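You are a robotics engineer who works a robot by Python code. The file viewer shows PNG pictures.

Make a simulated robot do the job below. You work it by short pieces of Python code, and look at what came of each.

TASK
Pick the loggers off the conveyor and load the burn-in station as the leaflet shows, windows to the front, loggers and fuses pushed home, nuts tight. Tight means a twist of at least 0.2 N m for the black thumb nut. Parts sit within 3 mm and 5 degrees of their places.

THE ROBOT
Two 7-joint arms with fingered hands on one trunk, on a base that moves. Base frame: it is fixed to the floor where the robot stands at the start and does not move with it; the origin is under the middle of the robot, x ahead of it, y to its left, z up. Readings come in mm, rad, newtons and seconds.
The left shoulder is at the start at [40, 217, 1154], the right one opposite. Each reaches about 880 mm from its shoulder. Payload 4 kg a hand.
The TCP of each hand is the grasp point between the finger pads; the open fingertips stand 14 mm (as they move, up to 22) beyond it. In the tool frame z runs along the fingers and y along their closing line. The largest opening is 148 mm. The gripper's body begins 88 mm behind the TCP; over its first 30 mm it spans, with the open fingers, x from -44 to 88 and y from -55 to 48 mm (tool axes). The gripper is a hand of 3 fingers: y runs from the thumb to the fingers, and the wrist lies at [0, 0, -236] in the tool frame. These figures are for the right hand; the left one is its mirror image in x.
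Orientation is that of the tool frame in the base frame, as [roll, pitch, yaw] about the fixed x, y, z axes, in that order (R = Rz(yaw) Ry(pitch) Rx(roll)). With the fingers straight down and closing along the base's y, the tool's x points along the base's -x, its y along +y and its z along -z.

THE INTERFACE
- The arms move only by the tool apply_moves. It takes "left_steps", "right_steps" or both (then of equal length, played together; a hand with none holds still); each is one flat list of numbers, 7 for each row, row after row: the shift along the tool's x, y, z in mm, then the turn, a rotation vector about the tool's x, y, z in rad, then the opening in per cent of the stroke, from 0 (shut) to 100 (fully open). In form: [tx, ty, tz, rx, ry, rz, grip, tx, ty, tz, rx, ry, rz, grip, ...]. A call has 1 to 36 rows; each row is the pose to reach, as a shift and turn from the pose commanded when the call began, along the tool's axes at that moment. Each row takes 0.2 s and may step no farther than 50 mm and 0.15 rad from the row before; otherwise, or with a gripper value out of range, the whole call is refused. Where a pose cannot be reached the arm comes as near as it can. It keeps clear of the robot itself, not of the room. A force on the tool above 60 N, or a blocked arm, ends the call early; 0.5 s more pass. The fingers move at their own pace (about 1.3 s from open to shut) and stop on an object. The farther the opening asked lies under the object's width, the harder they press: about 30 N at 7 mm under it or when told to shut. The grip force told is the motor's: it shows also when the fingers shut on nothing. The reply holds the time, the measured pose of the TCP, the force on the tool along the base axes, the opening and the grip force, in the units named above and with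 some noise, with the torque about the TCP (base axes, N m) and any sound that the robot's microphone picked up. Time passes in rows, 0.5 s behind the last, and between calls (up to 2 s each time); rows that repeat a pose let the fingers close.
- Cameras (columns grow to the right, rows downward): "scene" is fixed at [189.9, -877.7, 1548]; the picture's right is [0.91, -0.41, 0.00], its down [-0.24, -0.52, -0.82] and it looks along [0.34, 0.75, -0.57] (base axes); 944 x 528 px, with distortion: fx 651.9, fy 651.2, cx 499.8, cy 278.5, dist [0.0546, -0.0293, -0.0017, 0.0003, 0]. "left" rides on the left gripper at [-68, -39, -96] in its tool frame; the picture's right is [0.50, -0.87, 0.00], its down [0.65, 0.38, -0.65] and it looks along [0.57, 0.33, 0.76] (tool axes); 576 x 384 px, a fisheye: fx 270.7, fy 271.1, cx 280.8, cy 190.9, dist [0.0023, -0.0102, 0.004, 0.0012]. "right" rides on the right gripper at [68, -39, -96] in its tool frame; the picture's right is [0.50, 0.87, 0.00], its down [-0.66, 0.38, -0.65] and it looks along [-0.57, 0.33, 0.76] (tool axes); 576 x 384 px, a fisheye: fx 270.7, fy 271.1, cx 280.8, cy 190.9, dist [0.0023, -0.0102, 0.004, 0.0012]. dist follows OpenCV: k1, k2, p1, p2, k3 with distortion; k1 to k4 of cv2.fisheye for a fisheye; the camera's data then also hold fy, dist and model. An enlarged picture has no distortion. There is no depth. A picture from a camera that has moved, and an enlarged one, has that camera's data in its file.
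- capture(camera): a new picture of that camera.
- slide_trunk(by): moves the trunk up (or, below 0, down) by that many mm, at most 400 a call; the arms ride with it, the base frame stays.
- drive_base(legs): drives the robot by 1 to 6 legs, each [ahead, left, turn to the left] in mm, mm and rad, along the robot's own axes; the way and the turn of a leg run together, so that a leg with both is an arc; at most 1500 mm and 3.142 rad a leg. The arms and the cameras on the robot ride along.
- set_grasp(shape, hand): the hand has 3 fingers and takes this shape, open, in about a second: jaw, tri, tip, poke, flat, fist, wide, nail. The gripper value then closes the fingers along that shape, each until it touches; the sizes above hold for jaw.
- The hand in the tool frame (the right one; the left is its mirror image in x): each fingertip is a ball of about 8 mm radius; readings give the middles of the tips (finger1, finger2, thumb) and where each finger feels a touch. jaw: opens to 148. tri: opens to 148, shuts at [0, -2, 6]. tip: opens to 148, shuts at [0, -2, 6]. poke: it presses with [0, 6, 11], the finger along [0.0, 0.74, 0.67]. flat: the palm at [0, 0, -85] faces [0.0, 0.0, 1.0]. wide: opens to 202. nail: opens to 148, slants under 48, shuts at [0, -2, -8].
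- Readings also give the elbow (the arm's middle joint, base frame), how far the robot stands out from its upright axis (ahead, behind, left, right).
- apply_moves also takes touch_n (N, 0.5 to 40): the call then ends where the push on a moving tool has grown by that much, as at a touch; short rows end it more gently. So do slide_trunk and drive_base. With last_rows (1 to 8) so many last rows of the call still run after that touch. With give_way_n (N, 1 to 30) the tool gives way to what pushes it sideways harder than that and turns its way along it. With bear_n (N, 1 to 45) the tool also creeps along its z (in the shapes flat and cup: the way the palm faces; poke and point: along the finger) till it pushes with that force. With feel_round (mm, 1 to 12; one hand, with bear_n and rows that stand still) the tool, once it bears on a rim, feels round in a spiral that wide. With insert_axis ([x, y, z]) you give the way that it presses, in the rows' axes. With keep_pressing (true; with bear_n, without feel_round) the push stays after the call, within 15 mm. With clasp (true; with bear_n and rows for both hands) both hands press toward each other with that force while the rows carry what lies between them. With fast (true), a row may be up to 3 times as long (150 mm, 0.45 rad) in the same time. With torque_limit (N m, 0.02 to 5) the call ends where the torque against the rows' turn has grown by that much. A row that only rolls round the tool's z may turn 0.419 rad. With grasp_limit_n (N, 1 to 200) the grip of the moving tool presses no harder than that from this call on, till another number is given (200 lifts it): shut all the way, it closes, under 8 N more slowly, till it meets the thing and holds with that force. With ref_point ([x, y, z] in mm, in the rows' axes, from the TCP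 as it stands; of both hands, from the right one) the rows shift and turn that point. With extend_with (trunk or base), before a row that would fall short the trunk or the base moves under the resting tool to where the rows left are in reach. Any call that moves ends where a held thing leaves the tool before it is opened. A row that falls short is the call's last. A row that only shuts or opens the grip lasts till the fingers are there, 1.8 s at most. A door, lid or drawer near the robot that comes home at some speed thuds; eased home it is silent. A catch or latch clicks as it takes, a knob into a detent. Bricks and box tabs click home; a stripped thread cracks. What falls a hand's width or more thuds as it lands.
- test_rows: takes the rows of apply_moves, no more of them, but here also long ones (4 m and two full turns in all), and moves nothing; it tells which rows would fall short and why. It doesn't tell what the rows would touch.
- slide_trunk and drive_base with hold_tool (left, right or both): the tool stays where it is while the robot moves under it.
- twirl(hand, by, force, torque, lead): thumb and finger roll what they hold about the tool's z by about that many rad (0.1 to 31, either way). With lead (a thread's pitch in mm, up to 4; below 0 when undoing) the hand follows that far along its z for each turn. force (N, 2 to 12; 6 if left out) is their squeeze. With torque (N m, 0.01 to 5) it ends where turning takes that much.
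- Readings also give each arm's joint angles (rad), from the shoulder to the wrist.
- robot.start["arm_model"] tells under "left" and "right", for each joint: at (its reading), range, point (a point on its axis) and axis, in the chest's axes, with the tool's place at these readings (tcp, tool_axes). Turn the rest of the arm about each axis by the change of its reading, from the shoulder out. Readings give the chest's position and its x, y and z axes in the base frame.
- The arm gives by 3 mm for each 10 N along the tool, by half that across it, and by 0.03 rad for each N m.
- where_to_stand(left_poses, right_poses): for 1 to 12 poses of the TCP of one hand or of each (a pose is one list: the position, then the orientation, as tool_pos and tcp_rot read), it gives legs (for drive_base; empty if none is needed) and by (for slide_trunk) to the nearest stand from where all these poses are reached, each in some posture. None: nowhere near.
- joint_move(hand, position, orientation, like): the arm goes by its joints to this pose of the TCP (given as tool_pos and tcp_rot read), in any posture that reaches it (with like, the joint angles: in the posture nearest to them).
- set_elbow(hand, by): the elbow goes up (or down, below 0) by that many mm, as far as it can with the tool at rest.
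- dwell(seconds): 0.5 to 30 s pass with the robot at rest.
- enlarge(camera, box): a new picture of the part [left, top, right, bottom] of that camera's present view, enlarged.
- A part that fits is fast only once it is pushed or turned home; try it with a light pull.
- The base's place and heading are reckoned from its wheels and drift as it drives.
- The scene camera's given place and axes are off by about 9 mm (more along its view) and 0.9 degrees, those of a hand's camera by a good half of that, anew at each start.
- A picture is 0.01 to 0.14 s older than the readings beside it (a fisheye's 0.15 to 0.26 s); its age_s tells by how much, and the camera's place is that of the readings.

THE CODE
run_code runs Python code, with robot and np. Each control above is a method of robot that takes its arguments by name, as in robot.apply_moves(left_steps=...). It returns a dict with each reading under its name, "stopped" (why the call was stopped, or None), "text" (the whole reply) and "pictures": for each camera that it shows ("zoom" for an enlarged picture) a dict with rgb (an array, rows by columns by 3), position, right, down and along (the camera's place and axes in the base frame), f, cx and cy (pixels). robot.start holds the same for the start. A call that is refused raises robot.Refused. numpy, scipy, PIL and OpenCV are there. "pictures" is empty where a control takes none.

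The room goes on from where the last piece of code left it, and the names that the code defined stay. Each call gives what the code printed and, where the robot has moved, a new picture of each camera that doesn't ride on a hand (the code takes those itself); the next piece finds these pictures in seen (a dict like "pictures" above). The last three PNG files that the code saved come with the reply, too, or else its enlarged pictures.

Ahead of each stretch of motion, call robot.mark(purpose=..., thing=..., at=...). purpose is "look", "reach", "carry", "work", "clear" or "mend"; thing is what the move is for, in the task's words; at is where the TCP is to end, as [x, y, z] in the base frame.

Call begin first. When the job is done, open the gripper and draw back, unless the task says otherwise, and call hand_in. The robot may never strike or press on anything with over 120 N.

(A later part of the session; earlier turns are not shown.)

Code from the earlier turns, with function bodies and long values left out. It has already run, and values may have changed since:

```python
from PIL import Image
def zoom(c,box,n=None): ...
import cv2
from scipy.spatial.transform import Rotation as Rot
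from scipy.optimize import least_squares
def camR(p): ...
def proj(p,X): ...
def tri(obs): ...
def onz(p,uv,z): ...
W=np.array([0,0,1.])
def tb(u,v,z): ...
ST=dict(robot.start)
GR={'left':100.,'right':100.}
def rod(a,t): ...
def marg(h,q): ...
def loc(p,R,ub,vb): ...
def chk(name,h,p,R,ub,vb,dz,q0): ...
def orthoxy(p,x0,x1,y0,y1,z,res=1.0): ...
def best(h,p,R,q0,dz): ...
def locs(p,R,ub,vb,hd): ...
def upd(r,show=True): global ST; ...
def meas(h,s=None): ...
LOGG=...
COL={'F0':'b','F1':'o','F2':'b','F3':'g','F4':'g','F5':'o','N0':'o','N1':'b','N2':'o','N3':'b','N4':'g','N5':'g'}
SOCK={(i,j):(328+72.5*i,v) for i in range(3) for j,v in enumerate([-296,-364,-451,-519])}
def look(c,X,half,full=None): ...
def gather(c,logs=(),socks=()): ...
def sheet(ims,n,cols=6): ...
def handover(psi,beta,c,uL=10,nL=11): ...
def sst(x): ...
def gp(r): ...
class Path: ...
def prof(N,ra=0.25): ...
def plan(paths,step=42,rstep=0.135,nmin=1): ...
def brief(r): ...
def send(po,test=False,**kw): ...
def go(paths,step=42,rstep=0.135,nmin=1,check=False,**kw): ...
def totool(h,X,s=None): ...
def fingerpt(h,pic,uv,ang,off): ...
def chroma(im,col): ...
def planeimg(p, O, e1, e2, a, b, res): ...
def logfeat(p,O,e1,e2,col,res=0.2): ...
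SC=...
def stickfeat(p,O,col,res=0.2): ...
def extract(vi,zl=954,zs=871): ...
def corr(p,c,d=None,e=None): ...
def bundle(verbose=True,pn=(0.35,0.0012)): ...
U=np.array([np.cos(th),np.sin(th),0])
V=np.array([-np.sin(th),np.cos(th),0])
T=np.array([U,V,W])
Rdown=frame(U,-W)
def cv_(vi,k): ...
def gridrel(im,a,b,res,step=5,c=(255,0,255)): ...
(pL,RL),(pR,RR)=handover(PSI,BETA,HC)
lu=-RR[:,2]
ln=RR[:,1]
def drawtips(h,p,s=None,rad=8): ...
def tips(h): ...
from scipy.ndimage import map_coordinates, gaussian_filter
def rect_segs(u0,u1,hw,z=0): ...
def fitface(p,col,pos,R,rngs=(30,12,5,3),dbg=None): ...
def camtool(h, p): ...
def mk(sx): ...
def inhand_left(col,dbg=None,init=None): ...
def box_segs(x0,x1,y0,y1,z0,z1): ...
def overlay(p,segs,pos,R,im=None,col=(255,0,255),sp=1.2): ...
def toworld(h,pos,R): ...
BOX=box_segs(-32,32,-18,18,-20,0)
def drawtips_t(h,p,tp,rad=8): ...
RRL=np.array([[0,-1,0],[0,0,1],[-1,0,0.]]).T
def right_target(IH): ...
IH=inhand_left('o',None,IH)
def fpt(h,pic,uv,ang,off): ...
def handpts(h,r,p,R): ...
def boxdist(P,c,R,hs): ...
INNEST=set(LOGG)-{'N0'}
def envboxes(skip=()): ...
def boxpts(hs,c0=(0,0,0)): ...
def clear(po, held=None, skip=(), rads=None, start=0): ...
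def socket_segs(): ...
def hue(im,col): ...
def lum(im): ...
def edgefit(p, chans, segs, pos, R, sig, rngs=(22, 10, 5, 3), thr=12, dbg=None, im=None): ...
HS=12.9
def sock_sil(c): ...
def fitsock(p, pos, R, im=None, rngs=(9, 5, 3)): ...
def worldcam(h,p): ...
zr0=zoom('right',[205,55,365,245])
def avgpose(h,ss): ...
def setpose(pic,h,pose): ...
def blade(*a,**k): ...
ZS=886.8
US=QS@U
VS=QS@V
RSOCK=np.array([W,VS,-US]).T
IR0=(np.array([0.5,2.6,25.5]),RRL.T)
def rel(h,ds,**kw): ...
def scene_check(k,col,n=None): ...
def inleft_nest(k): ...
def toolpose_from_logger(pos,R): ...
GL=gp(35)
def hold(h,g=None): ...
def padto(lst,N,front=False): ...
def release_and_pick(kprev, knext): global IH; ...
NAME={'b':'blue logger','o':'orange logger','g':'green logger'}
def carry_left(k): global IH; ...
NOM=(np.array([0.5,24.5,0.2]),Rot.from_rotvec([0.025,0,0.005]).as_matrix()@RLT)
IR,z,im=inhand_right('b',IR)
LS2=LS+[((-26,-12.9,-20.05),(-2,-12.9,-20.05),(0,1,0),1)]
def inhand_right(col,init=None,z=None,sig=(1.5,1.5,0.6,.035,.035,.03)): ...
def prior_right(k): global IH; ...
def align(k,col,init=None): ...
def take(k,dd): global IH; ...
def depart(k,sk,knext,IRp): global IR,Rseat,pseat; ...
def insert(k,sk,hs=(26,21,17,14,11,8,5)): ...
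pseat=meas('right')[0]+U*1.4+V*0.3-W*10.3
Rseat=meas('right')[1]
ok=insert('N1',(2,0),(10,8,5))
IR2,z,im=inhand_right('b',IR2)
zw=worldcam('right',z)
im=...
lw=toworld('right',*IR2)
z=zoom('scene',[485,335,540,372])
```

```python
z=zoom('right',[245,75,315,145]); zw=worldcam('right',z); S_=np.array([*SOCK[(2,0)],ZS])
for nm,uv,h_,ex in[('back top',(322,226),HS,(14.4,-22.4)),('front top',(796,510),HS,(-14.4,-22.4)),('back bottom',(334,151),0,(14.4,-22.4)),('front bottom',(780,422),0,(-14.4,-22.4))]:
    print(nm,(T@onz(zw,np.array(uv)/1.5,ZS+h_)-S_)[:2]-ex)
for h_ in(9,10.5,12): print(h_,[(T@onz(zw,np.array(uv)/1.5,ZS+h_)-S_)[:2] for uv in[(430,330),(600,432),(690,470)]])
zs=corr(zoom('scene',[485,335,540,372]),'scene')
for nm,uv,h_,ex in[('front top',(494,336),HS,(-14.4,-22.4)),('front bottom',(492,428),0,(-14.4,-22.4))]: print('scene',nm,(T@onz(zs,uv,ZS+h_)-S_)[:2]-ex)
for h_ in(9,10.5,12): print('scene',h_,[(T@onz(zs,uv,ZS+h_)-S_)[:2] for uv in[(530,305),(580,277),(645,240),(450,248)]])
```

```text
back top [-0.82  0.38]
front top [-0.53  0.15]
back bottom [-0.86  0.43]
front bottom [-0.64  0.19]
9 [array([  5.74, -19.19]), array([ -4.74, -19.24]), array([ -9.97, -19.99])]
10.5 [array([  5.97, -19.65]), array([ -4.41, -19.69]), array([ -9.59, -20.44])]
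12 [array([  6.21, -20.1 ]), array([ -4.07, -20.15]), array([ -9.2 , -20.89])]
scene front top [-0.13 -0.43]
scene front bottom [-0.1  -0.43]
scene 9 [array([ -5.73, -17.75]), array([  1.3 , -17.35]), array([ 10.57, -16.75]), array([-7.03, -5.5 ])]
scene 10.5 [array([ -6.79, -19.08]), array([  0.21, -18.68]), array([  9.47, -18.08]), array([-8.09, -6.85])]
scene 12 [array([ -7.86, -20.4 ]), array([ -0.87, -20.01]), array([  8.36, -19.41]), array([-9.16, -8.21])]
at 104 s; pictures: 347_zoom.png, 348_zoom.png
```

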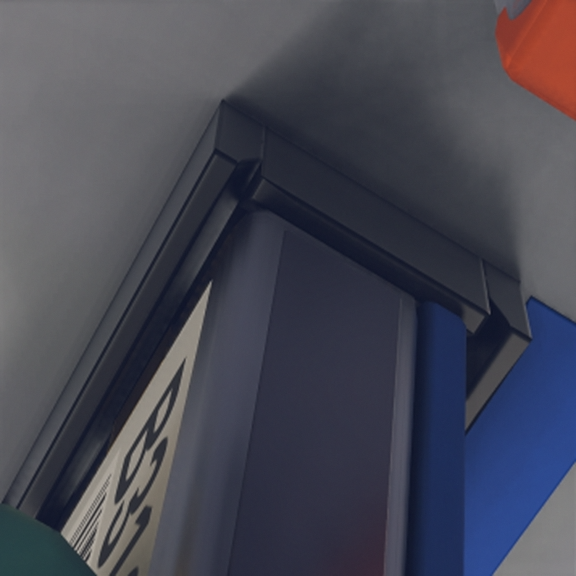

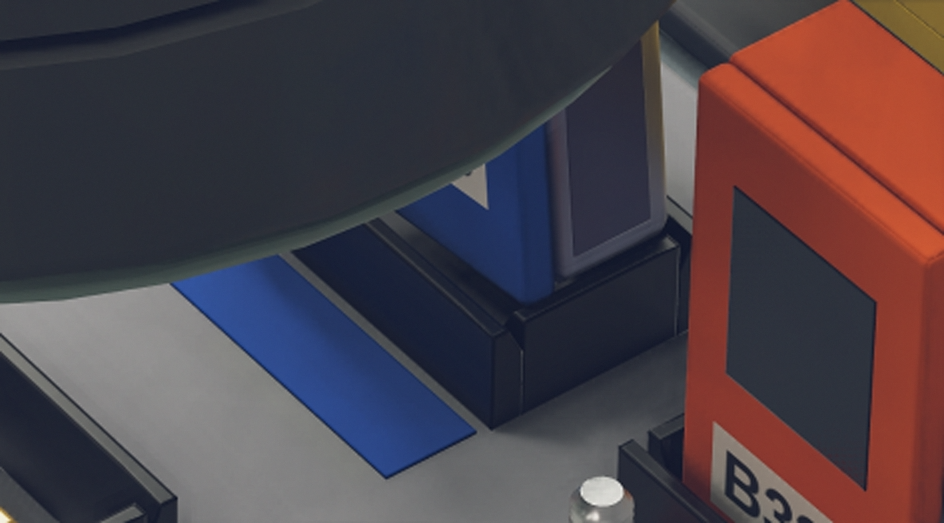

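```python
p,R=meas('right'); bot=tb(*SOCK[(2,0)],ZS+11.2)-U*0.7-V*2.0
Q=rod(U,0.035); tgt_bot=tb(*SOCK[(2,0)],ZS+16)-U*0.7+V*0.3
pn=tgt_bot+Q@(p-bot)+W*3.5   # 3.5 mm of the command is taken up by the arm's give
robot.mark(purpose='mend',thing='blue logger',at=pn.tolist())
r=send({'right':[(p+W*7,R,0),(pn,Q@R,0),(pn,Q@R,0)]})
def edgefit2(views,pos,R,sig,rngs=(22,10,5,3)):
    # views: (picture, channels, segments, weight, image for drawing); segment polarity None = either way
    D=[]
    for p,chans,segs,wt,im in views:
        S=[];Dn=[];E=[];Ch=[];Id=[];Po=[];Wt=[]
        for j,sg in enumerate(segs):
            a,b,dn,ch=sg[:4]; a=np.array(a,float);b=np.array(b,float);L=np.linalg.norm(b-a); n=max(6,int(L/1.0))
            for t in np.linspace(0,1,n): S.append(a+(b-a)*t); Dn.append(dn); E.append((b-a)/L); Ch.append(ch); Id.append(j); Wt.append(wt*min(1.6,np.sqrt(16/n)))
        D.append([p,chans,np.array(S),np.array(Dn,float),np.array(E),np.array(Ch),np.array(Id),np.array(Wt),im])
    x=np.zeros(6); pos=np.array(pos,float); sig=np.array(sig,float)
    def PX(p,x,S): return proj(p,pos+x[:3]+S@(Rot.from_rotvec(x[3:]).as_matrix()@R).T)
    for rg in rngs:
        M=[]; fs=max(1.0,rg/4)
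        for p,chans,S,Dn,E,Ch,Id,Wt,im in D:
            px=PX(p,x,S); tg=PX(p,x,S+0.3*E)-px; nn=np.c_[tg[:,1],-tg[:,0]]; nn/=np.linalg.norm(nn,axis=1)[:,None]; nn*=np.sign(((PX(p,x,S+0.3*Dn)-px)*nn).sum(1))[:,None]
            ds=np.arange(-rg-2,rg+2.01,0.5); Qq=px[:,None]+ds[None,:,None]*nn[:,None]; d2=ds[3:-3]; g=np.zeros((len(S),len(d2))); thr=np.zeros(len(S))
            for c_ in set(Ch):
                m=Ch==c_; C=chans[c_]; co=[Qq[m][...,1],Qq[m][...,0]]
                if C.ndim==2: v=map_coordinates(C,co,order=1,mode='nearest'); g[m]=v[:,6:]-v[:,:-6]; thr[m]=10
                else: v=np.stack([map_coordinates(C[...,i],co,order=1,mode='nearest') for i in range(3)],-1); g[m]=np.linalg.norm(v[:,6:]-v[:,:-6],axis=-1); thr[m]=7
            k=np.argmax(g*(1-0.5*np.abs(d2)/rg),1); ii=np.arange(len(k)); ok=(g[ii,k]>thr)&(k>0)&(k<len(d2)-1); k=np.clip(k,1,len(d2)-2); den=g[ii,k-1]-2*g[ii,k]+g[ii,k+1]
            M.append((px+(d2[k]+0.25*np.clip((g[ii,k-1]-g[ii,k+1])/np.where(den<0,den,-1),-2,2))[:,None]*nn,nn,ok))
        def res(x):
            o=[x/sig]
            for d,(tgt,nn,ok) in zip(D,M):
                e=((PX(d[0],x,d[2][ok])-tgt[ok])*nn[ok]).sum(1)/fs; o.append(0.5*d[7][ok]*np.sign(e)*np.sqrt(np.log1p(e*e)))
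            return np.concatenate(o)
        x=least_squares(res,x,x_scale=[1,1,1,.02,.02,.02]).x
    qs=[]
    for d,(tgt,nn,ok) in zip(D,M):
        px=PX(d[0],x,d[2]); e=((px-tgt)*nn).sum(1); inl=ok&(np.abs(e)<2); Id=d[6]
        qs.append(' '.join('%d/%.1f'%(100*inl[Id==j].mean(),np.median(e[(Id==j)&ok]) if ((Id==j)&ok).any() else 9) for j in range(Id.max()+1)))
        if d[8] is not None:
            for (a,b),i_ in zip(px,inl): cv2.circle(d[8],(int(round(a)),int(round(b))),1,(0,255,0) if i_ else (255,0,255),-1)
    return pos+x[:3],Rot.from_rotvec(x[3:]).as_matrix()@R,qs
def logc(im): return np.log(gaussian_filter(im.astype(np.float32),(1,1,0))+10)*60
def bright(im,g=1.7): return np.clip(255*(im/255.)**0.75*g*0.75,0,255).astype(np.uint8)
LS3=LS2[:4]+[((-31.4,-17.4,-3.3),(-31.4,-17.4,-1.0),(1,0,0),2),((25,-18,-15),(25,-18,-7),(1,0,0),0),LS2[6],
     ((31.7,-17.7,-18),(31.7,-17.7,-6),(1,1,0),1),((-31.0,-17.3,-16),(-31.0,-17.3,-6),(1,0,0),2),((32,-14,-4.0),(32,14,-4.0),(0,0,-1),1)]
z=zoom('right',[205,55,365,245]); zt=camtool('right',z); im=bright(z['rgb'])
init=(np.array([-1.2,1.6,19.6]),IR2[1])
pos,Rl,q=edgefit2([(zt,[hue(z['rgb'],'b'),lum(z['rgb']),logc(z['rgb'])],LS3,1,im)],*init,[2,2,2,.04,.04,.03],rngs=(12,6,4,3))
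print(pos,Rot.from_matrix(Rl@RRL).as_rotvec()*1000,q); lw=toworld('right',pos,Rl); print('bottom',T@(lw[0]+lw[1]@[-32,0,-10])-[*SOCK[(2,0)],ZS],'tilt',T@Rot.from_matrix(lw[1]@RSOCK.T).as_rotvec()*1000)
Image.fromarray(cv2.resize(im[100:560,90:420],None,fx=2,fy=2)).save('z1.png')
z=zoom('right',[245,75,315,145]); Image.fromarray(overlay(camtool('right',z),BOX,pos,Rl,im=bright(z['rgb']),sp=0.3,col=(255,255,0))).save('z2.png')
zs=corr(zoom('scene',[485,335,540,372]),'scene'); Image.fromarray(overlay(zs,BOX,*lw,im=bright(zs['rgb']),sp=0.3,col=(255,255,0))).save('z3.png')
```

```text
t=104.7 stopped=None
 L uvz=[331.4 204.2 988.8] F=[-0.1 -0.4  0.3] Tq=[-0.01  0.01  0.01] open=54.6 gf=0.0 q=[ 2.09  0.89 -1.97  2.29 -1.82  1.65 -2.34]
 R uvz=[ 451.8 -301.4  953.5] F=[-0.4 -0.3 -1. ] Tq=[ 0.02 -0.02  0.  ] open=20.9 gf=21.3 q=[ 1.79  0.91 -1.77  1.87 -2.03  1.78  0.38]
  >> right_touch: [-, -, [0.4, -20.8, 5.8]]
  >> right joints allow a turn about the tool's z of: [3.142, -3.491]
[ 1.    0.53 18.7 ] [-63.52  58.05  -8.82] ['9/2.5 30/0.4 100/0.1 0/2.9 100/-0.3 12/1.2 75/0.3 100/-0.2 100/0.3 100/-0.4']
bottom [ 0.82 -5.54 15.82] tilt [-53.48  22.28  21.62]
at 105 s; pictures: scene, z1.png, z2.png, z3.png
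```

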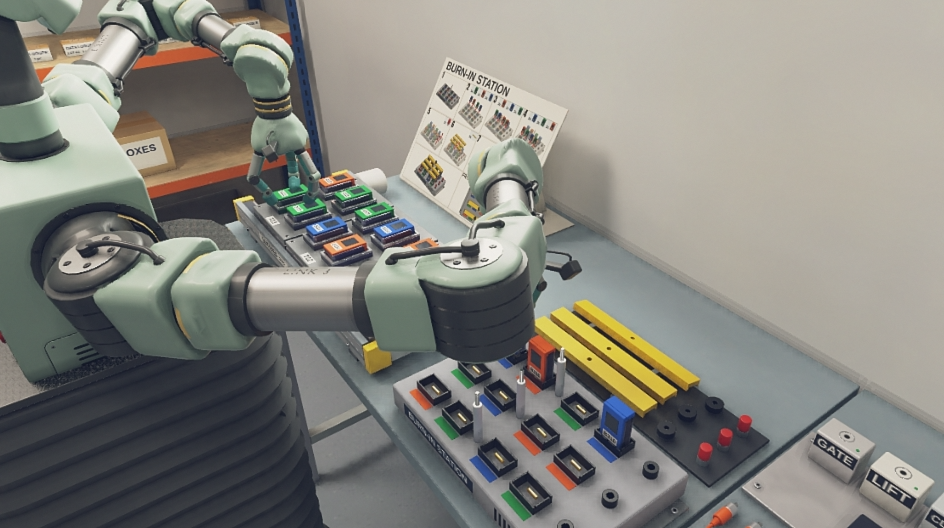

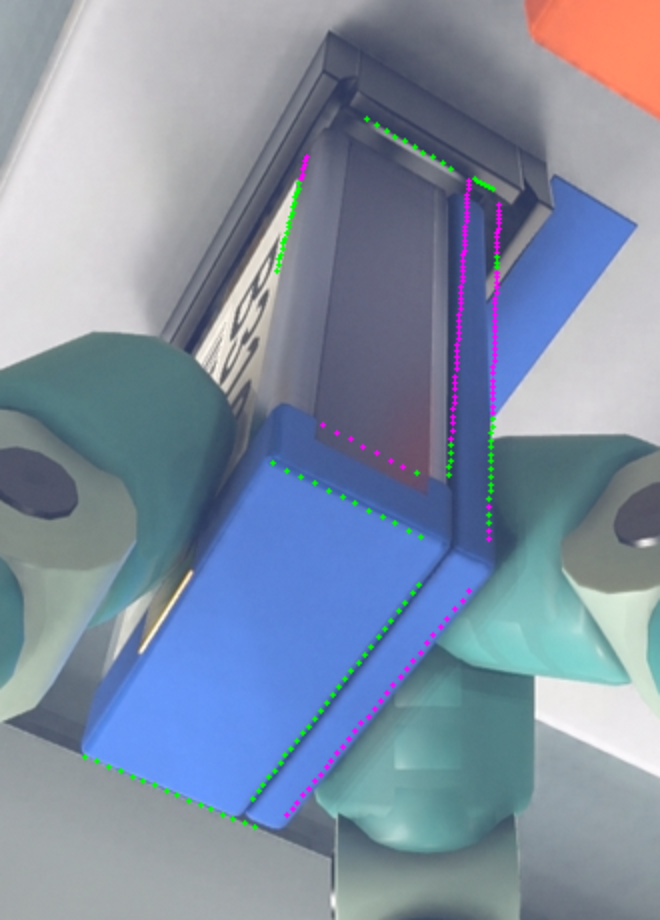

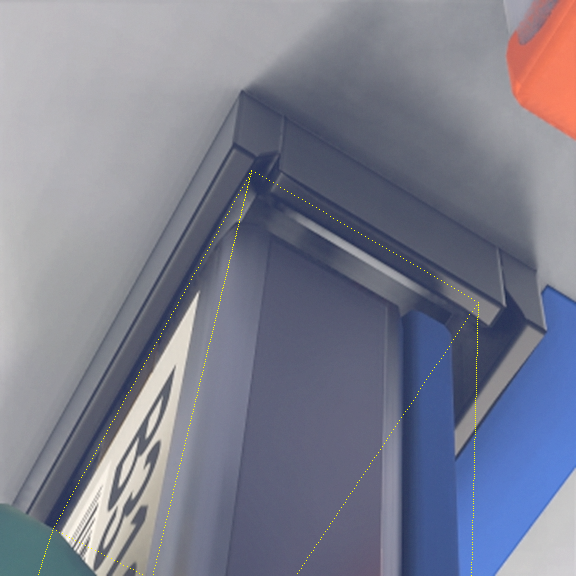

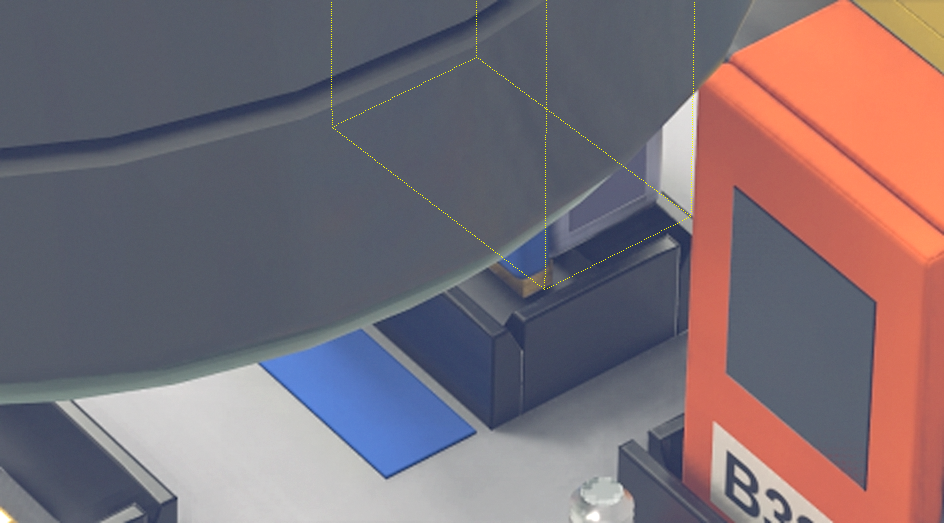

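```python
LS3=[((-29,-17.9,-4.0),(23,-17.9,-4.0),(0,0,1),0),((-28,-17.6,-0.35),(28,-17.6,-0.35),(0,0,-1),0),((31.7,17.7,-18),(31.7,17.7,-6),(0,-1,0),0),((31.4,-15,-0.3),(31.4,15,-0.3),(0,0,-1),0),
     ((-31.5,-17.4,-3.4),(-31.5,-17.4,-1.2),(1,0,0),2),((25,-18,-15),(25,-18,-7),(1,0,0),0),LS2[6],((31.7,-17.7,-18),(31.7,-17.7,-6),(1,1,0),1),((32,-14,-4.0),(32,14,-4.0),(0,0,-1),1)]
z=zoom('right',[205,55,365,245]); zt=camtool('right',z); im=bright(z['rgb']); ch=[hue(z['rgb'],'b'),lum(z['rgb']),logc(z['rgb'])]
pos,Rl,q=edgefit2([(zt,ch,[LS3[i] for i in(0,1,2,3,5,6)],1,None)],*IR2,[2,2,2,.04,.04,.03]); print(pos,Rot.from_matrix(Rl@RRL).as_rotvec()*1000,q)
pos,Rl,q=edgefit2([(zt,ch,LS3,1,im)],pos,Rl,[3,3,3,.05,.05,.03],rngs=(8,5,3,3))
print(pos,Rot.from_matrix(Rl@RRL).as_rotvec()*1000,q); lw=toworld('right',pos,Rl); print('bottom',T@(lw[0]+lw[1]@[-32,0,-10])-[*SOCK[(2,0)],ZS],'tilt',T@Rot.from_matrix(lw[1]@RSOCK.T).as_rotvec()*1000)
Image.fromarray(cv2.resize(im[100:560,90:420],None,fx=2,fy=2)).save('z1.png')
z=zoom('right',[245,75,315,145]); Image.fromarray(overlay(camtool('right',z),BOX,pos,Rl,im=bright(z['rgb']),sp=0.3,col=(255,255,0))).save('z2.png')
zs=corr(zoom('scene',[485,335,540,372]),'scene'); Image.fromarray(overlay(zs,BOX,*lw,im=bright(zs['rgb']),sp=0.3,col=(255,255,0))).save('z3.png')
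```

```text
[-4.45  2.73 23.7 ] [-38.28  18.35   3.62] ['96/0.3 0/3.1 100/-0.1 100/0.2 100/0.0 100/0.2']
[-5.6   3.13 24.35] [-41.11  -6.61  13.04] ['96/-0.4 0/3.1 100/-0.1 100/0.1 83/-0.2 100/-1.2 100/-0.4 66/1.3 0/9.0']
bottom [-0.99  2.95 10.27] tilt [11.86  0.69  1.02]
at 105 s; pictures: z1.png, z2.png, z3.png
```

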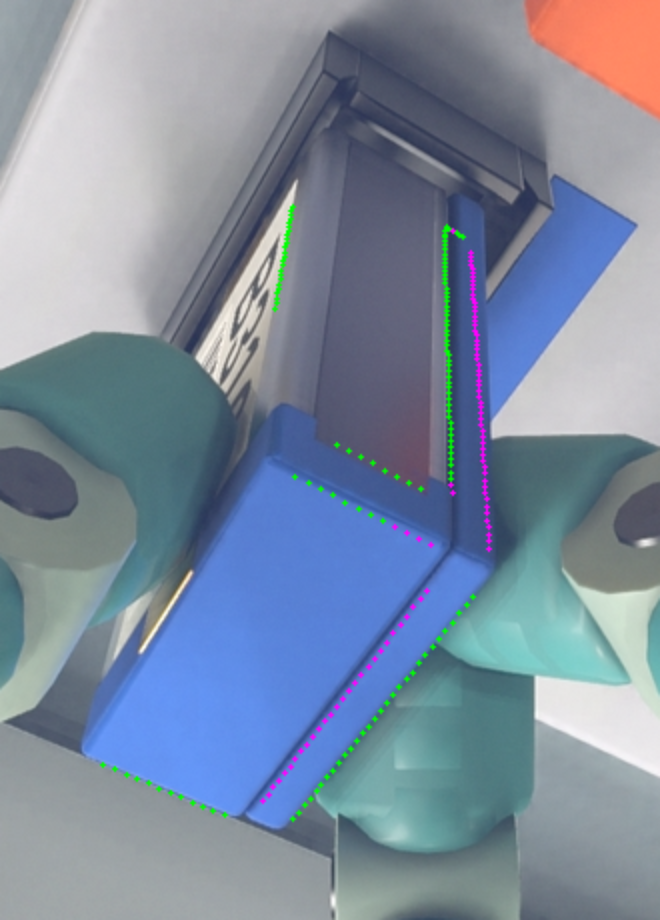

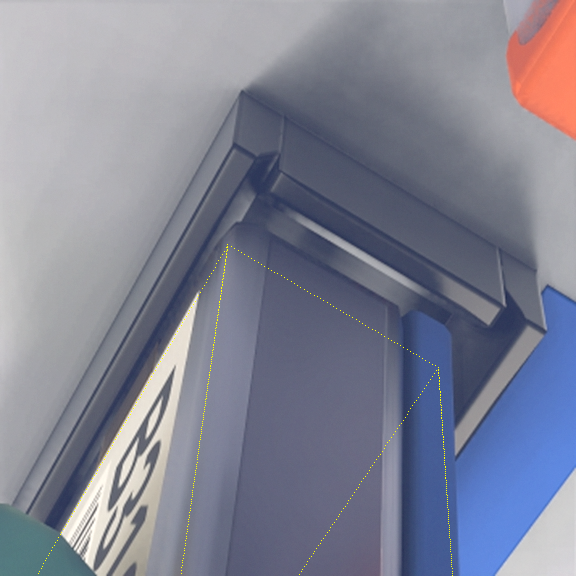

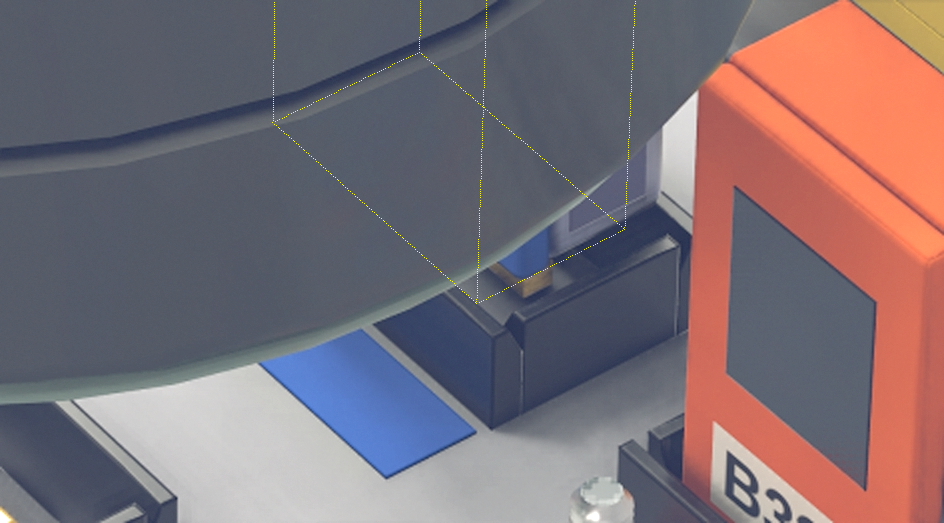

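```python
def pnp(p,pairs,pos,R,extra=()):
    def res(x):
        Rr=Rot.from_rotvec(x[3:]).as_matrix()@R
        o=[(proj(p,pos+x[:3]+Rr@np.array(X))[0]-uv) for X,uv in pairs]
        return np.r_[np.concatenate(o),x[:3]*0.05,x[3:]*3]
    s=least_squares(res,np.zeros(6),x_scale=[1,1,1,.02,.02,.02]); print('pnp res',s.fun[:-6]); return pos+s.x[:3],Rot.from_rotvec(s.x[3:]).as_matrix()@R
cr=lambda x,y:(x/2+90-0.25,y/2+100-0.25)
pairs=[((-31.7,-17.7,0),cr(486,201)),((-32,-18,-20),cr(333,118)),((31.7,-17.7,0),cr(496,566)),((32,-18,-20),cr(270,452)),((32,18,-20),cr(80,753)),((31.7,17.7,0),cr(279,833))]
pos,Rl=pnp(zt,pairs,*IR2); print(pos,Rot.from_matrix(Rl@RRL).as_rotvec()*1000)
lw=toworld('right',pos,Rl); print('bottom',T@(lw[0]+lw[1]@[-32,0,-10])-[*SOCK[(2,0)],ZS],'tilt',T@Rot.from_matrix(lw[1]@RSOCK.T).as_rotvec()*1000)
Image.fromarray(overlay(zs,BOX,*lw,im=bright(zs['rgb']),sp=0.3,col=(255,255,0))).save('z3.png')
zb=camtool('right',zoom('right',[220,95,325,235])); zb['rgb']=bright(zb['rgb']); X,Y,Zz=Rl.T
a=gridrel(planeimg(zb,pos+X*32-Zz*10,Zz,Y,15,24,0.08)[0],15,24,0.08)
b=gridrel(planeimg(zb,pos-Y*18-Zz*10,Zz,X,15,38,0.08)[0],15,38,0.08)
c=gridrel(planeimg(zb,pos-Zz*20,-Y,X,22,38,0.08)[0],22,38,0.08)
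sheet([a,b,c[:375]],'z1.png',1)
Image.fromarray(overlay(zb,BOX,pos,Rl,sp=0.3,col=(255,255,0))).save('z2.png')
```

```text
pnp res [ 1.16  4.04 -2.1  -2.82  1.07  1.11 -1.45  0.16 -1.15 -1.21  2.6  -1.19]
[-2.03  2.05 22.41] [-46.25  29.07  -0.07]
bottom [-0.07 -1.65 12.19] tilt [-24.13   5.37  13.42]
at 105 s; pictures: z3.png, z1.png, z2.png
```

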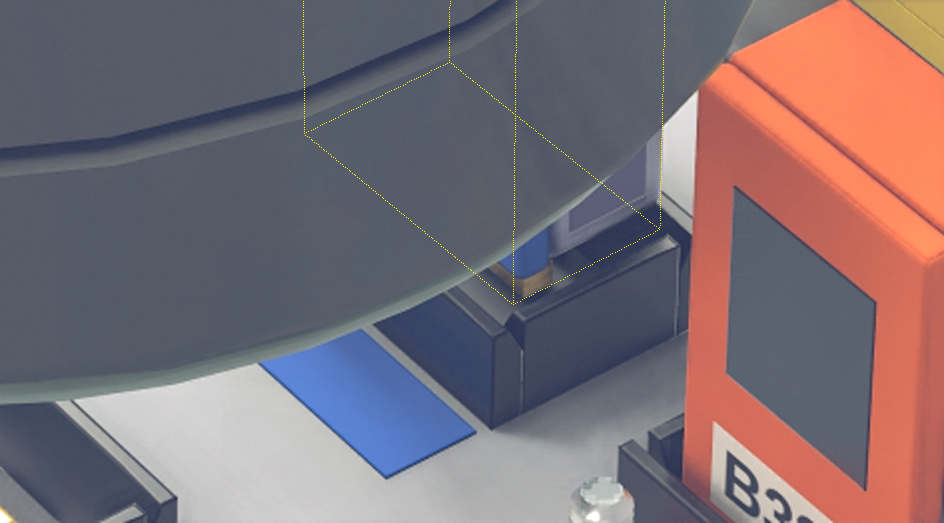

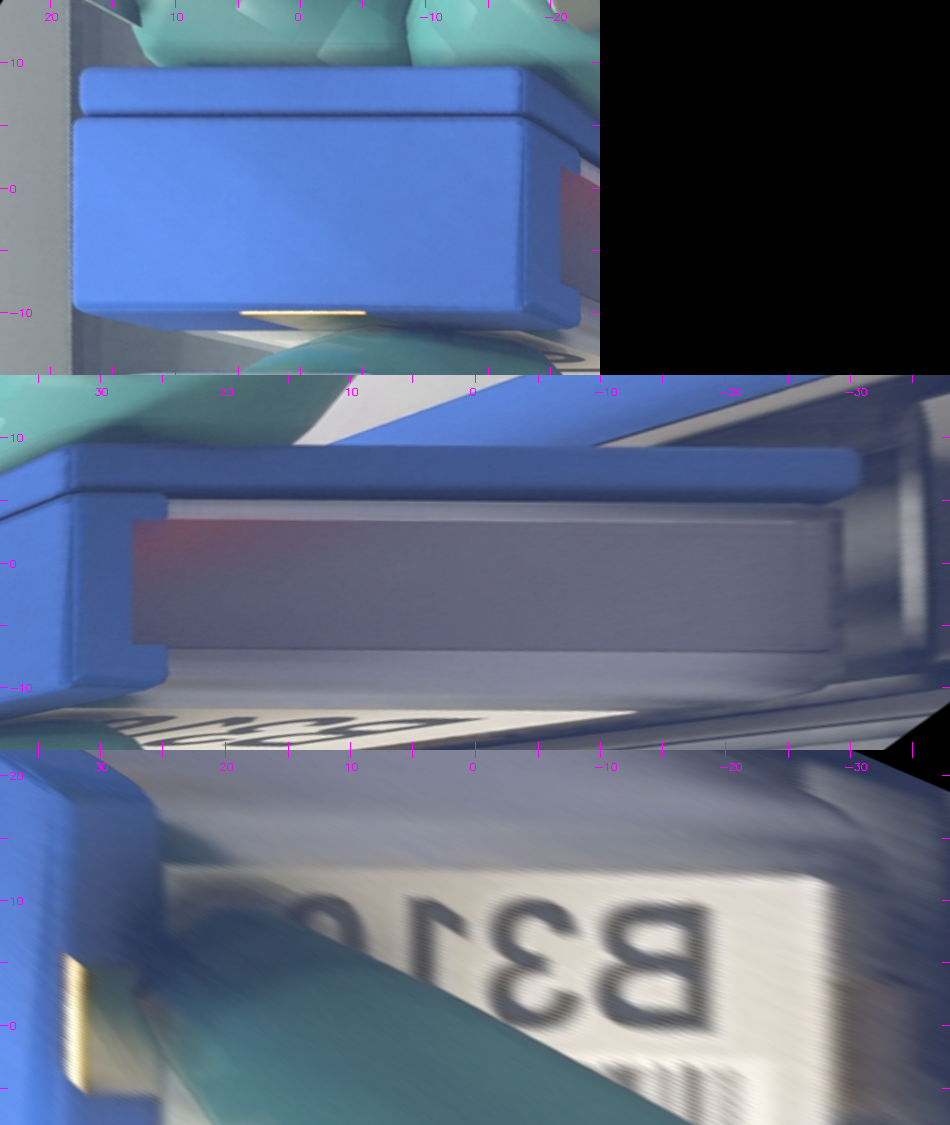

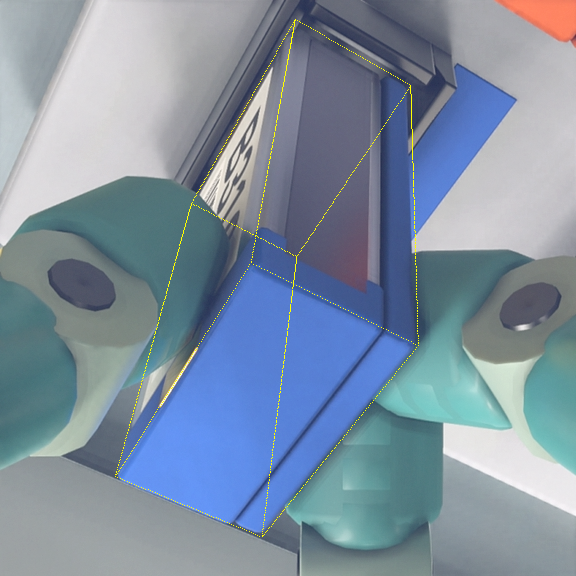

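```python
z=zoom('right',[245,75,315,145]); zw=worldcam('right',z)
zc=zoom('right',[262,82,310,125]); Image.fromarray(cv2.resize(bright(zc['rgb'],2.2),None,fx=1.5,fy=1.5)).save('z1.png'); zcw=worldcam('right',zc)
c1,e1=tri([(zw,(545,329)),(zs,(494,336))]); print('socket corner',T@c1-S_,e1)
c2,e2=tri([(zw,(448,322)),(zs,(520,279))]); print('lid corner',T@c2-S_,e2,'relative',T@(c2-c1)+[-14.4,-22.4,HS])
c3,e3=tri([(zw,(272,236)),(zs,(645,200))]); print('panel back corner',T@(c3-c1)+[-14.4,-22.4,HS],e3)
c3,e3=tri([(zw,(384,303)),(zs,(572,233))]); print('panel front corner',T@(c3-c1)+[-14.4,-22.4,HS],e3)
print('back top',(T@onz(zw,(233,146),c1[2])-T@c1)[:2])
```

```text
socket corner [-15.28 -23.73  13.96] [0.03 0.03]
lid corner [ -8.4  -20.05  15.23] [0.57 0.57] relative [ -7.52 -18.72  14.17]
panel back corner [  8.54 -18.9   17.34] [0.16 0.16]
panel front corner [ -1.34 -19.05  17.88] [0.2 0.2]
back top [28.31  0.52]
at 105 s; pictures: z1.png
```

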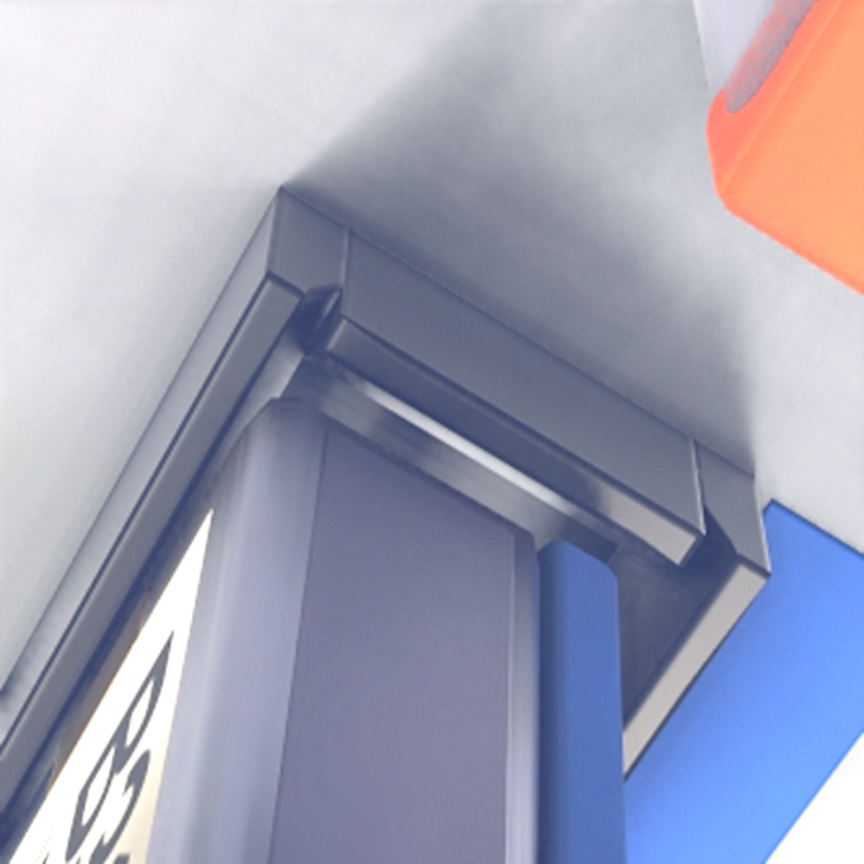

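```python
p,R=meas('right'); bot=lw[0]+lw[1]@[-32,0,-10]; Q=rod(U,0.018)
pseat=bot-U*1.9+V*1.0-W*13.9+Q@(p-bot); Rseat=Q@R
ok=insert('N1',(2,0),(14.5,14,11.5,9,7,5)); print(ok)
z=zoom('right',[205,55,365,245],'z1.png')
```

```text
t=106.3 stopped=None
 L uvz=[331.6 204.4 988.7] F=[ 0.3 -0.9  0.5] Tq=[0.   0.01 0.01] open=54.6 gf=0.1 q=[ 2.09  0.89 -1.97  2.29 -1.82  1.65 -2.34]
 R uvz=[ 451.1 -300.4  944.5] F=[ 0.6 -0.2  0.4] Tq=[-0.04  0.02 -0.02] open=20.9 gf=22.3 q=[ 1.77  0.93 -1.76  1.88 -2.03  1.75  0.39]
  >> right_touch: [-, -, [0.0, -21.2, 5.4]]
  >> right joints allow a turn about the tool's z of: [3.142, -3.491]
over seat [1.21 1.05 4.94]
t=107.8 stopped=None
 L uvz=[329.6 204.2 988.7] F=[0.4 0.  1.1] Tq=[0.   0.01 0.  ] open=54.6 gf=0.2 q=[ 2.09  0.89 -1.97  2.29 -1.82  1.65 -2.34]
 R uvz=[ 450.7 -300.1  939.9] F=[-1.8 -3.2 14.4] Tq=[-0.07 -0.04 -0.03] open=21.5 gf=22.4 q=[ 1.75  0.93 -1.76  1.88 -2.04  1.73  0.4 ]
  >> right_touch: [-, -, [0.6, -20.6, 4.2]]
  >> right joints allow a turn about the tool's z of: [3.142, -3.491]
  >> heard: snap
t=108.4 stopped=None
 L uvz=[330.3 203.7 989.2] F=[ 0.4 -0.1 -0.9] Tq=[-0.01  0.01 -0.01] open=54.6 gf=0.0 q=[ 2.09  0.89 -1.97  2.29 -1.82  1.65 -2.34]
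 R uvz=[ 449.4 -300.2  940.9] F=[ 0.5 -2.7  0.3] Tq=[-0.02 -0.01 -0.03] open=21.3 gf=22.0 q=[ 1.76  0.93 -1.76  1.88 -2.04  1.75  0.4 ]
  >> right_touch: [-, -, [-0.4, -21.0, 5.0]]
  >> right joints allow a turn about the tool's z of: [3.142, -3.491]
over seat [-0.5   1.2   1.34]
True
at 108 s; pictures: scene, z1.png
```

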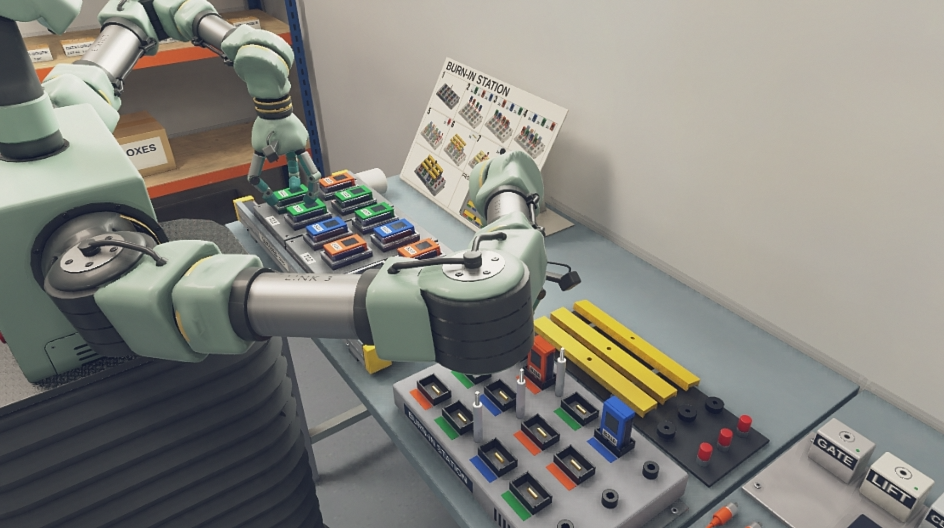

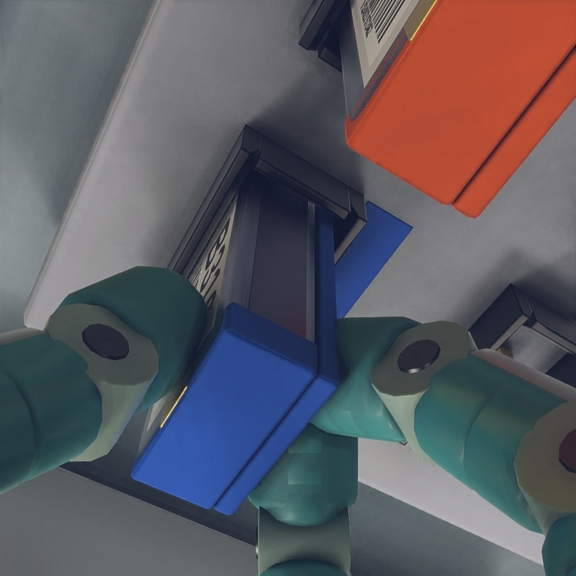

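```python
LS4=[((-27,-18,-4.9),(22,-18,-4.9),(0,0,1),0),((-27,-18,-0.65),(28,-18,-0.65),(0,0,-1),0),((32,18.1,-18),(32,18.1,-6),(0,-1,0),0),((32,-15,-0.4),(32,15,-0.4),(0,0,-1),0),
     ((-26,-12.6,-20.0),(-2,-12.6,-20.0),(0,1,0),1),((32,-17.9,-18),(32,-17.9,-6),(1,1,0),1)]
def lidend(p,lc,pos,R):
    xs=np.arange(-14,-42,-0.2); P=np.array([[[x,-18,z_] for z_ in(-1.9,-2.6,-3.3)] for x in xs]); px=proj(p,pos+P.reshape(-1,3)@R.T)
    v=np.stack([map_coordinates(lc[...,i],[px[:,1],px[:,0]],order=1) for i in range(3)],-1).reshape(len(xs),3,3).mean(1)
    g=np.linalg.norm(v[8:]-v[:-8],axis=1); x2=xs[4:-4]; big=np.nonzero(g>max(6,0.3*g.max()))[0]
    if not len(big): return None
    k=big[0]
    while k+1<len(g) and g[k+1]>g[k]: k+=1
    return x2[k],g[k]
def fit_right(zt,col,init,im=None):
    ch=[hue(zt['rgb'],col),lum(zt['rgb']),logc(zt['rgb'])]
    pos,Rl,q=edgefit2([(zt,ch,LS4[:5],1,None)],*init,[2,2,1.5,.04,.04,.03])
    pos,Rl,q=edgefit2([(zt,ch,LS4,1,None)],pos,Rl,[3,3,3,.03,.03,.03],rngs=(7,4,3))
    e=lidend(zt,ch[2],pos,Rl); segs=list(LS4)
    if e is not None and abs(e[0]+30.7)<9:
        tgt=pos+Rl@[e[0],-18,-2.6]; cur=pos+Rl@[-30.7,-18,-2.6]; o=np.array(zt['position']); d=(tgt-o)/np.linalg.norm(tgt-o)
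        top=pos+Rl@[32,-18,-2.6]; want=o+d*((cur-o)@d); t_=np.linspace(-4,4,81); c_=o+d*((cur-o)@d+t_[:,None]); want=c_[np.argmin(np.abs(np.linalg.norm(c_-top,axis=1)-62.7))]
        Qr=Rot.align_vectors([want-top],[cur-top])[0].as_matrix(); pos=top+Qr@(pos-top); Rl=Qr@Rl
        segs.append(((-30.7,-18,-3.6),(-30.7,-18,-1.7),(1,0,0),2))
    pos,Rl,q=edgefit2([(zt,ch,segs,1,im)],pos,Rl,[3,3,3,.05,.05,.03],rngs=(4,3,3))
    print('in right hand',pos,'rot',Rot.from_matrix(Rl@RRL).as_rotvec()*1000,q[0],'lid end',e and np.round(e,1)); return pos,Rl
def sticker(zw,k,im=None):
    nom=tb(*SOCK[k],ZS); Rs=np.array([US,VS,W]).T; q=dict(zw); q['position']=Rs.T@(np.array(zw['position'])-nom); q['right'],q['down'],q['along']=(Rs.T@camR(zw)).T
    d,_,qq=edgefit2([(q,[hue(zw['rgb'],SC[k])],[((-28.2,-21,0),(-28.2,-8,0),(1,0,0),0),((-27,-22.1,0),(-20,-22.1,0),(0,1,0),0)],1,im)],np.zeros(3),np.eye(3),[3,3,.01,1e-4,1e-4,1e-4],rngs=(14,6,3))
    return Rs@d,qq[0]
im=bright(zt['rgb']); a=fit_right(zt,'b',(np.array([-3.2,1.4,22.4]),Rot.from_rotvec([-.035,.008,0]).as_matrix()@RRL.T),im); print('  pnp was',pos,Rot.from_matrix(Rl@RRL).as_rotvec()*1000, 'bottom diff',a[0]+a[1]@[-32,0,-10]-pos-Rl@[-32,0,-10])
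z0=camtool('right',zr0); im0=bright(z0['rgb']); a=fit_right(z0,'o',IR0,im0); print('bottom',a[0]+a[1]@[-32,0,-10])
zn=camtool('right',z); zw=worldcam('right',z); imn=bright(z['rgb']); pn_,Rn_,q=edgefit2([(zn,[hue(z['rgb'],'b'),lum(z['rgb'])],LS4,1,imn)],pos,Rl,[2,2,2,.04,.04,.03],rngs=(12,6,3,3)); d,qq=sticker(zw,(2,0),imn)
lw=toworld('right',pn_,Rn_); print('seated: centre minus socket',T@(lw[0]+lw[1]@[0,0,-10]-d)-[*SOCK[(2,0)],ZS+32],q,d,qq)
sheet([im[100:560,90:420],im0[100:560,90:420],imn[100:560,90:420]],'z1.png',3)
```

```text
in right hand [-2.08  1.98 22.33] rot [-38.9   35.41  -1.11] 100/-0.1 56/0.5 100/0.0 100/-0.1 95/0.0 100/-0.2 100/-0.0 lid end [-30.6  22. ]
  pnp was [-2.03  2.05 22.41] [-46.25  29.07  -0.07] bottom diff [ 0.15 -0.31 -0.14]
in right hand [ 0.61  4.43 26.68] rot [-23.49  19.4   -2.22] 10/-2.5 89/0.2 100/-0.1 100/-0.2 100/-0.3 100/-0.2 100/-0.0 lid end [-27.6  22.8]
bottom [ 1.22 -4.81 58.9 ]
seated: centre minus socket [-0.21  0.36  0.14] ['93/-0.0 32/1.0 100/0.0 100/-0.1 95/0.1 100/-0.1'] [-2.1  -0.15  0.  ] 100/0.0 100/-0.0
at 108 s; pictures: z1.png
```

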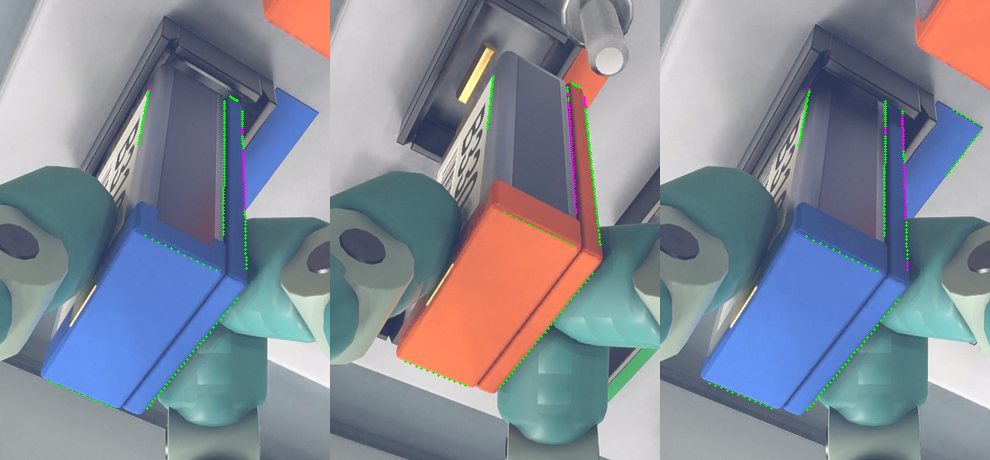

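```python
LSC={c:[((-27,-18,z_),(22,-18,z_),(0,0,1),0)]+LS4[1:] for c,z_ in(('o',-4.35),('b',-4.9),('g',-4.6))}
def align(k,col,init):
    global LS4
    LS4=LSC[col]; z=zoom('right',[205,55,365,245]); zt=camtool('right',z); zw=worldcam('right',z); im=bright(z['rgb'])
    IRn=fit_right(zt,col,init,im); nom=tb(*SOCK[k],ZS); d,qq=sticker(zw,k,im); X,bim=blade(zw,nom+US*2.95+W*4.1)
    print('socket by sticker',T@d,qq,'by blade',None if X is None else T@(X-US*2.95-W*4.1-nom))
    c=nom+d
    if X is not None and np.linalg.norm(X-US*2.95-W*4.1-c)<1.5: c=0.6*c+0.4*(X-US*2.95-W*4.1)
    im=overlay(zw,rect_segs(-14.4,14.4,22.4,HS),c,np.array([US,VS,W]).T,im=im,col=(0,255,255),sp=0.6)
    lw=toworld('right',*IRn); b=lw[0]+lw[1]@[-32,0,-10]; print('bottom minus socket floor',T@(b-c))
    Rt=RSOCK@IRn[1].T; pt=c-Rt@(IRn[0]+IRn[1]@[-32,0,-10])
    return IRn,pt,Rt,cv2.resize(im[20:560,90:450],None,fx=1.5,fy=1.5)
def carry_left(k):
    global IH
    INNEST.discard(k); p,R=meas('left'); d=pL-p; far=np.linalg.norm(d[:2])
    pts=[p+W*(48 if far<200 else 70),(p*0.4+pL*0.6)*np.array([1,1,0])+W*1025-lu*np.array([1,1,0])*15,pL]
    po=plan([Path('left',pts,RL,rr=(min(0.2,28/(far+60)),1))],step=30 if far<200 else 40,rstep=0.135)
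    c=clear(po,('left',)+IH,skip=('nest'+k,)); assert c>1.5
    t=send(po,test=True); assert t.startswith('every'),t
    robot.mark(purpose='carry',thing=NAME[COL[k]],at=pL.tolist())
    r=send(po); assert not r['stopped']
    IH=inhand_left(COL[k],None,IH)
    lw=toworld('left',*IH); p,R=meas('right'); rel_=(R.T@(lw[0]-p),R.T@lw[1]); print('predicted in right',rel_[0],Rot.from_matrix(rel_[1]@RRL).as_rotvec()*1000)
    z=zoom('right',[235,55,335,165]); zt=camtool('right',z); im=bright(z['rgb'])
    pos,Rl,q=edgefit2([(zt,[hue(z['rgb'],COL[k]),lum(z['rgb'])],LSC[COL[k]][:4],1,im)],*rel_,[1.5,1.5,0.7,.006,.006,.006],rngs=(25,10,5,3)); print('seen - predicted',pos-rel_[0],q)
    Image.fromarray(im).save('z1.png')
    return pos-rel_[0]
def take(k,dd):
    global IH
    mix=(0.9*IH[0]+0.1*NOM[0],Rot.from_matrix([IH[1],NOM[1]]).mean(weights=[.85,.15]).as_matrix())
    pg,Rg=toolpose_from_logger(*toworld('left',*mix)); pg=pg+Rg@(np.clip(dd,-2,2)*[0.5,0,0]+[0.3,-1.0,-1.5])
    pr_=plan([Path('right',[pg-Rg[:,2]*30,pg],Rg,rr=(0,0.7))],step=16)['right']
    robot.mark(purpose='reach',thing=NAME[COL[k]],at=pg.tolist())
    r=send({'right':pr_+[(pg,Rg,0)]*4}); tips('right'); assert not r['stopped']
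    return prior_right(k)
def depart(k,sk,knext,IRp):
    assert ST['right_gripper_force']>18 and ST['right_touch'][2] is not None and -29<ST['right_fingertips'][2][1]<-19
    pl,Rl=meas('left'); pr,Rr=meas('right')
    Rg=Rot.from_rotvec([-0.025,0,0]).as_matrix()@RRL.T; Rt=RSOCK@Rg.T; pS=tb(*SOCK[sk],ZS+30)-Rt@(IRp[0]+Rg@[-32,0,-10])-U*1.5
    GR['left']=GL; d=(T@pS)-(T@pr)
    PR=Path('right',[pr+lu*22-ln*12,tb((T@pr)[0]+0.4*d[0]+12,(T@pr)[1]+0.45*d[1]-10,1082),pS+W*100,pS],Rt,rr=(0.1,0.75))
    if knext:
        pF=tb(LOGG[knext][0]-20.5,LOGG[knext][1],990); a=T@(pl+ln*50); b=T@pF
        PL=Path('left',[pl+ln*50,tb(0.5*(a[0]+b[0])+10,0.4*a[1]+0.6*b[1]+10,1050),pF+W*25,pF],Rdown,rr=(min(0.18,45/np.linalg.norm(pF-pl)),0.85))
    else:
        pF=tb(380,20,1120); PL=Path('left',[pl+ln*60,pF],Rdown,rr=(0.18,1))
    po=plan([PL,PR],step=38); po={'left':[(pl,Rl,GL)]+po['left'],'right':[(pr,Rr,0)]+po['right']}
    clear(po,('right',)+IRp); c=clear(po,('right',)+IRp,start=5); assert c>6
    t=send(po,test=True); assert t.startswith('every'),t
    robot.mark(purpose='carry',thing=NAME[COL[k]],at=pS.tolist())
    r=send(po); assert not r['stopped']
    global IR,pseat,Rseat
    IR,pseat,Rseat,im=align(sk,COL[k],IRp); Image.fromarray(im).save('z1.png'); print('seat',T@pseat)
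def brief(r):
    s='t=%.1f stopped=%s'%(r['time_s'],r['stopped'])
    for h in('left','right'):
        p,R=meas(h,r); s+='\n %s %s F=%s open=%.1f gf=%.1f margin=%.2f'%(h[0].upper(),np.round(T@p,1),np.round(T@np.array(r[h+'_ft_force']),1),r[h+'_opening'],r[h+'_gripper_force'],marg(h,np.array(r[h+'_joint angles'])))
    known=('time_s','left_tool','right_tool','left_tcp','right_tcp','left_ft','right_ft','left_open','right_open','left_gripper','right_gripper','left_shape','right_shape','left_joint','right_joint','left_elbow','right_elbow','trunk travel','robot x','stands out','chest','left_fingertips','right_fingertips','left joints allow','right joints allow','left_touch','right_touch','stopped in')
    for l in r['text'].split('\n'):
        if not l.startswith(known): s+='\n  >> '+l
    print(s)
r=release_and_pick((2,0),'N4')
assert all(t is not None for t in ST['left_touch'])
scene_check((2,0),'b','z2.png')
dd=carry_left('N4')
```

```text
N4 seen at [-1.72  0.45  0.  ] yaw 2.4 (185, 204, 0.19)
clearance [(9.2, 'l:conv', 18), (10.2, 'l:N5', 18), (13.1, 'l:nestN5', 18), (13.3, 'r:L21', 0), (22.7, 'l:N3', 18)] rows 19
t=115.5 stopped=None
 L [331.2 204.  953.9] F=[-3.1 -1.   0.7] open=28.6 gf=14.3 margin=0.21
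 R [ 437.4 -249.7 1105.1] F=[ 0.  -0.4  0. ] open=46.7 gf=0.0 margin=0.53
left tips [[-23.2, 12.6, 5.0], [22.8, 13.1, 4.8], [-0.1, -13.1, 5.4]] {'left_touch': [[-17.9, 12.1, 4.8], [17.7, 12.7, 4.6], [-0.1, -8.7, 4.5]]}
in left hand [-0.07 23.   -0.44] rot(mrad) [21.74 -3.76 -2.28] (200, 204, 0.32)
scene: bottom over floor [-0.3   0.17 -0.56] tilt [ 0.62  2.66 -1.22] [100, 100, 100, 100, 92, 100]
clearance [(7.3, 'held:conv', 0), (13.5, 'l:conv', 0), (19.7, 'l:N5', 0), (22.3, 'l:nestN5', 0), (27.4, 'held:nestF4', 0)] rows 15
t=119.9 stopped=None
 L [ 386.4 -185.1 1030.7] F=[ 0.2  1.  -0.5] open=27.8 gf=15.2 margin=0.34
 R [ 438.4 -251.2 1106. ] F=[-0.2  0.2  0.4] open=46.7 gf=0.1 margin=0.53
in left hand [-0.15 23.71 -0.75] rot(mrad) [34.14 -1.39  4.5 ] (202, 204, 0.37)
predicted in right [-2.42  5.5  89.06] [-11.74  -0.11   6.81]
seen - predicted [-2.04  0.24 -0.67] ['0/-3.6 56/0.6 100/0.2 100/-0.0']
at 120 s; pictures: scene, z2.png, z1.png
```

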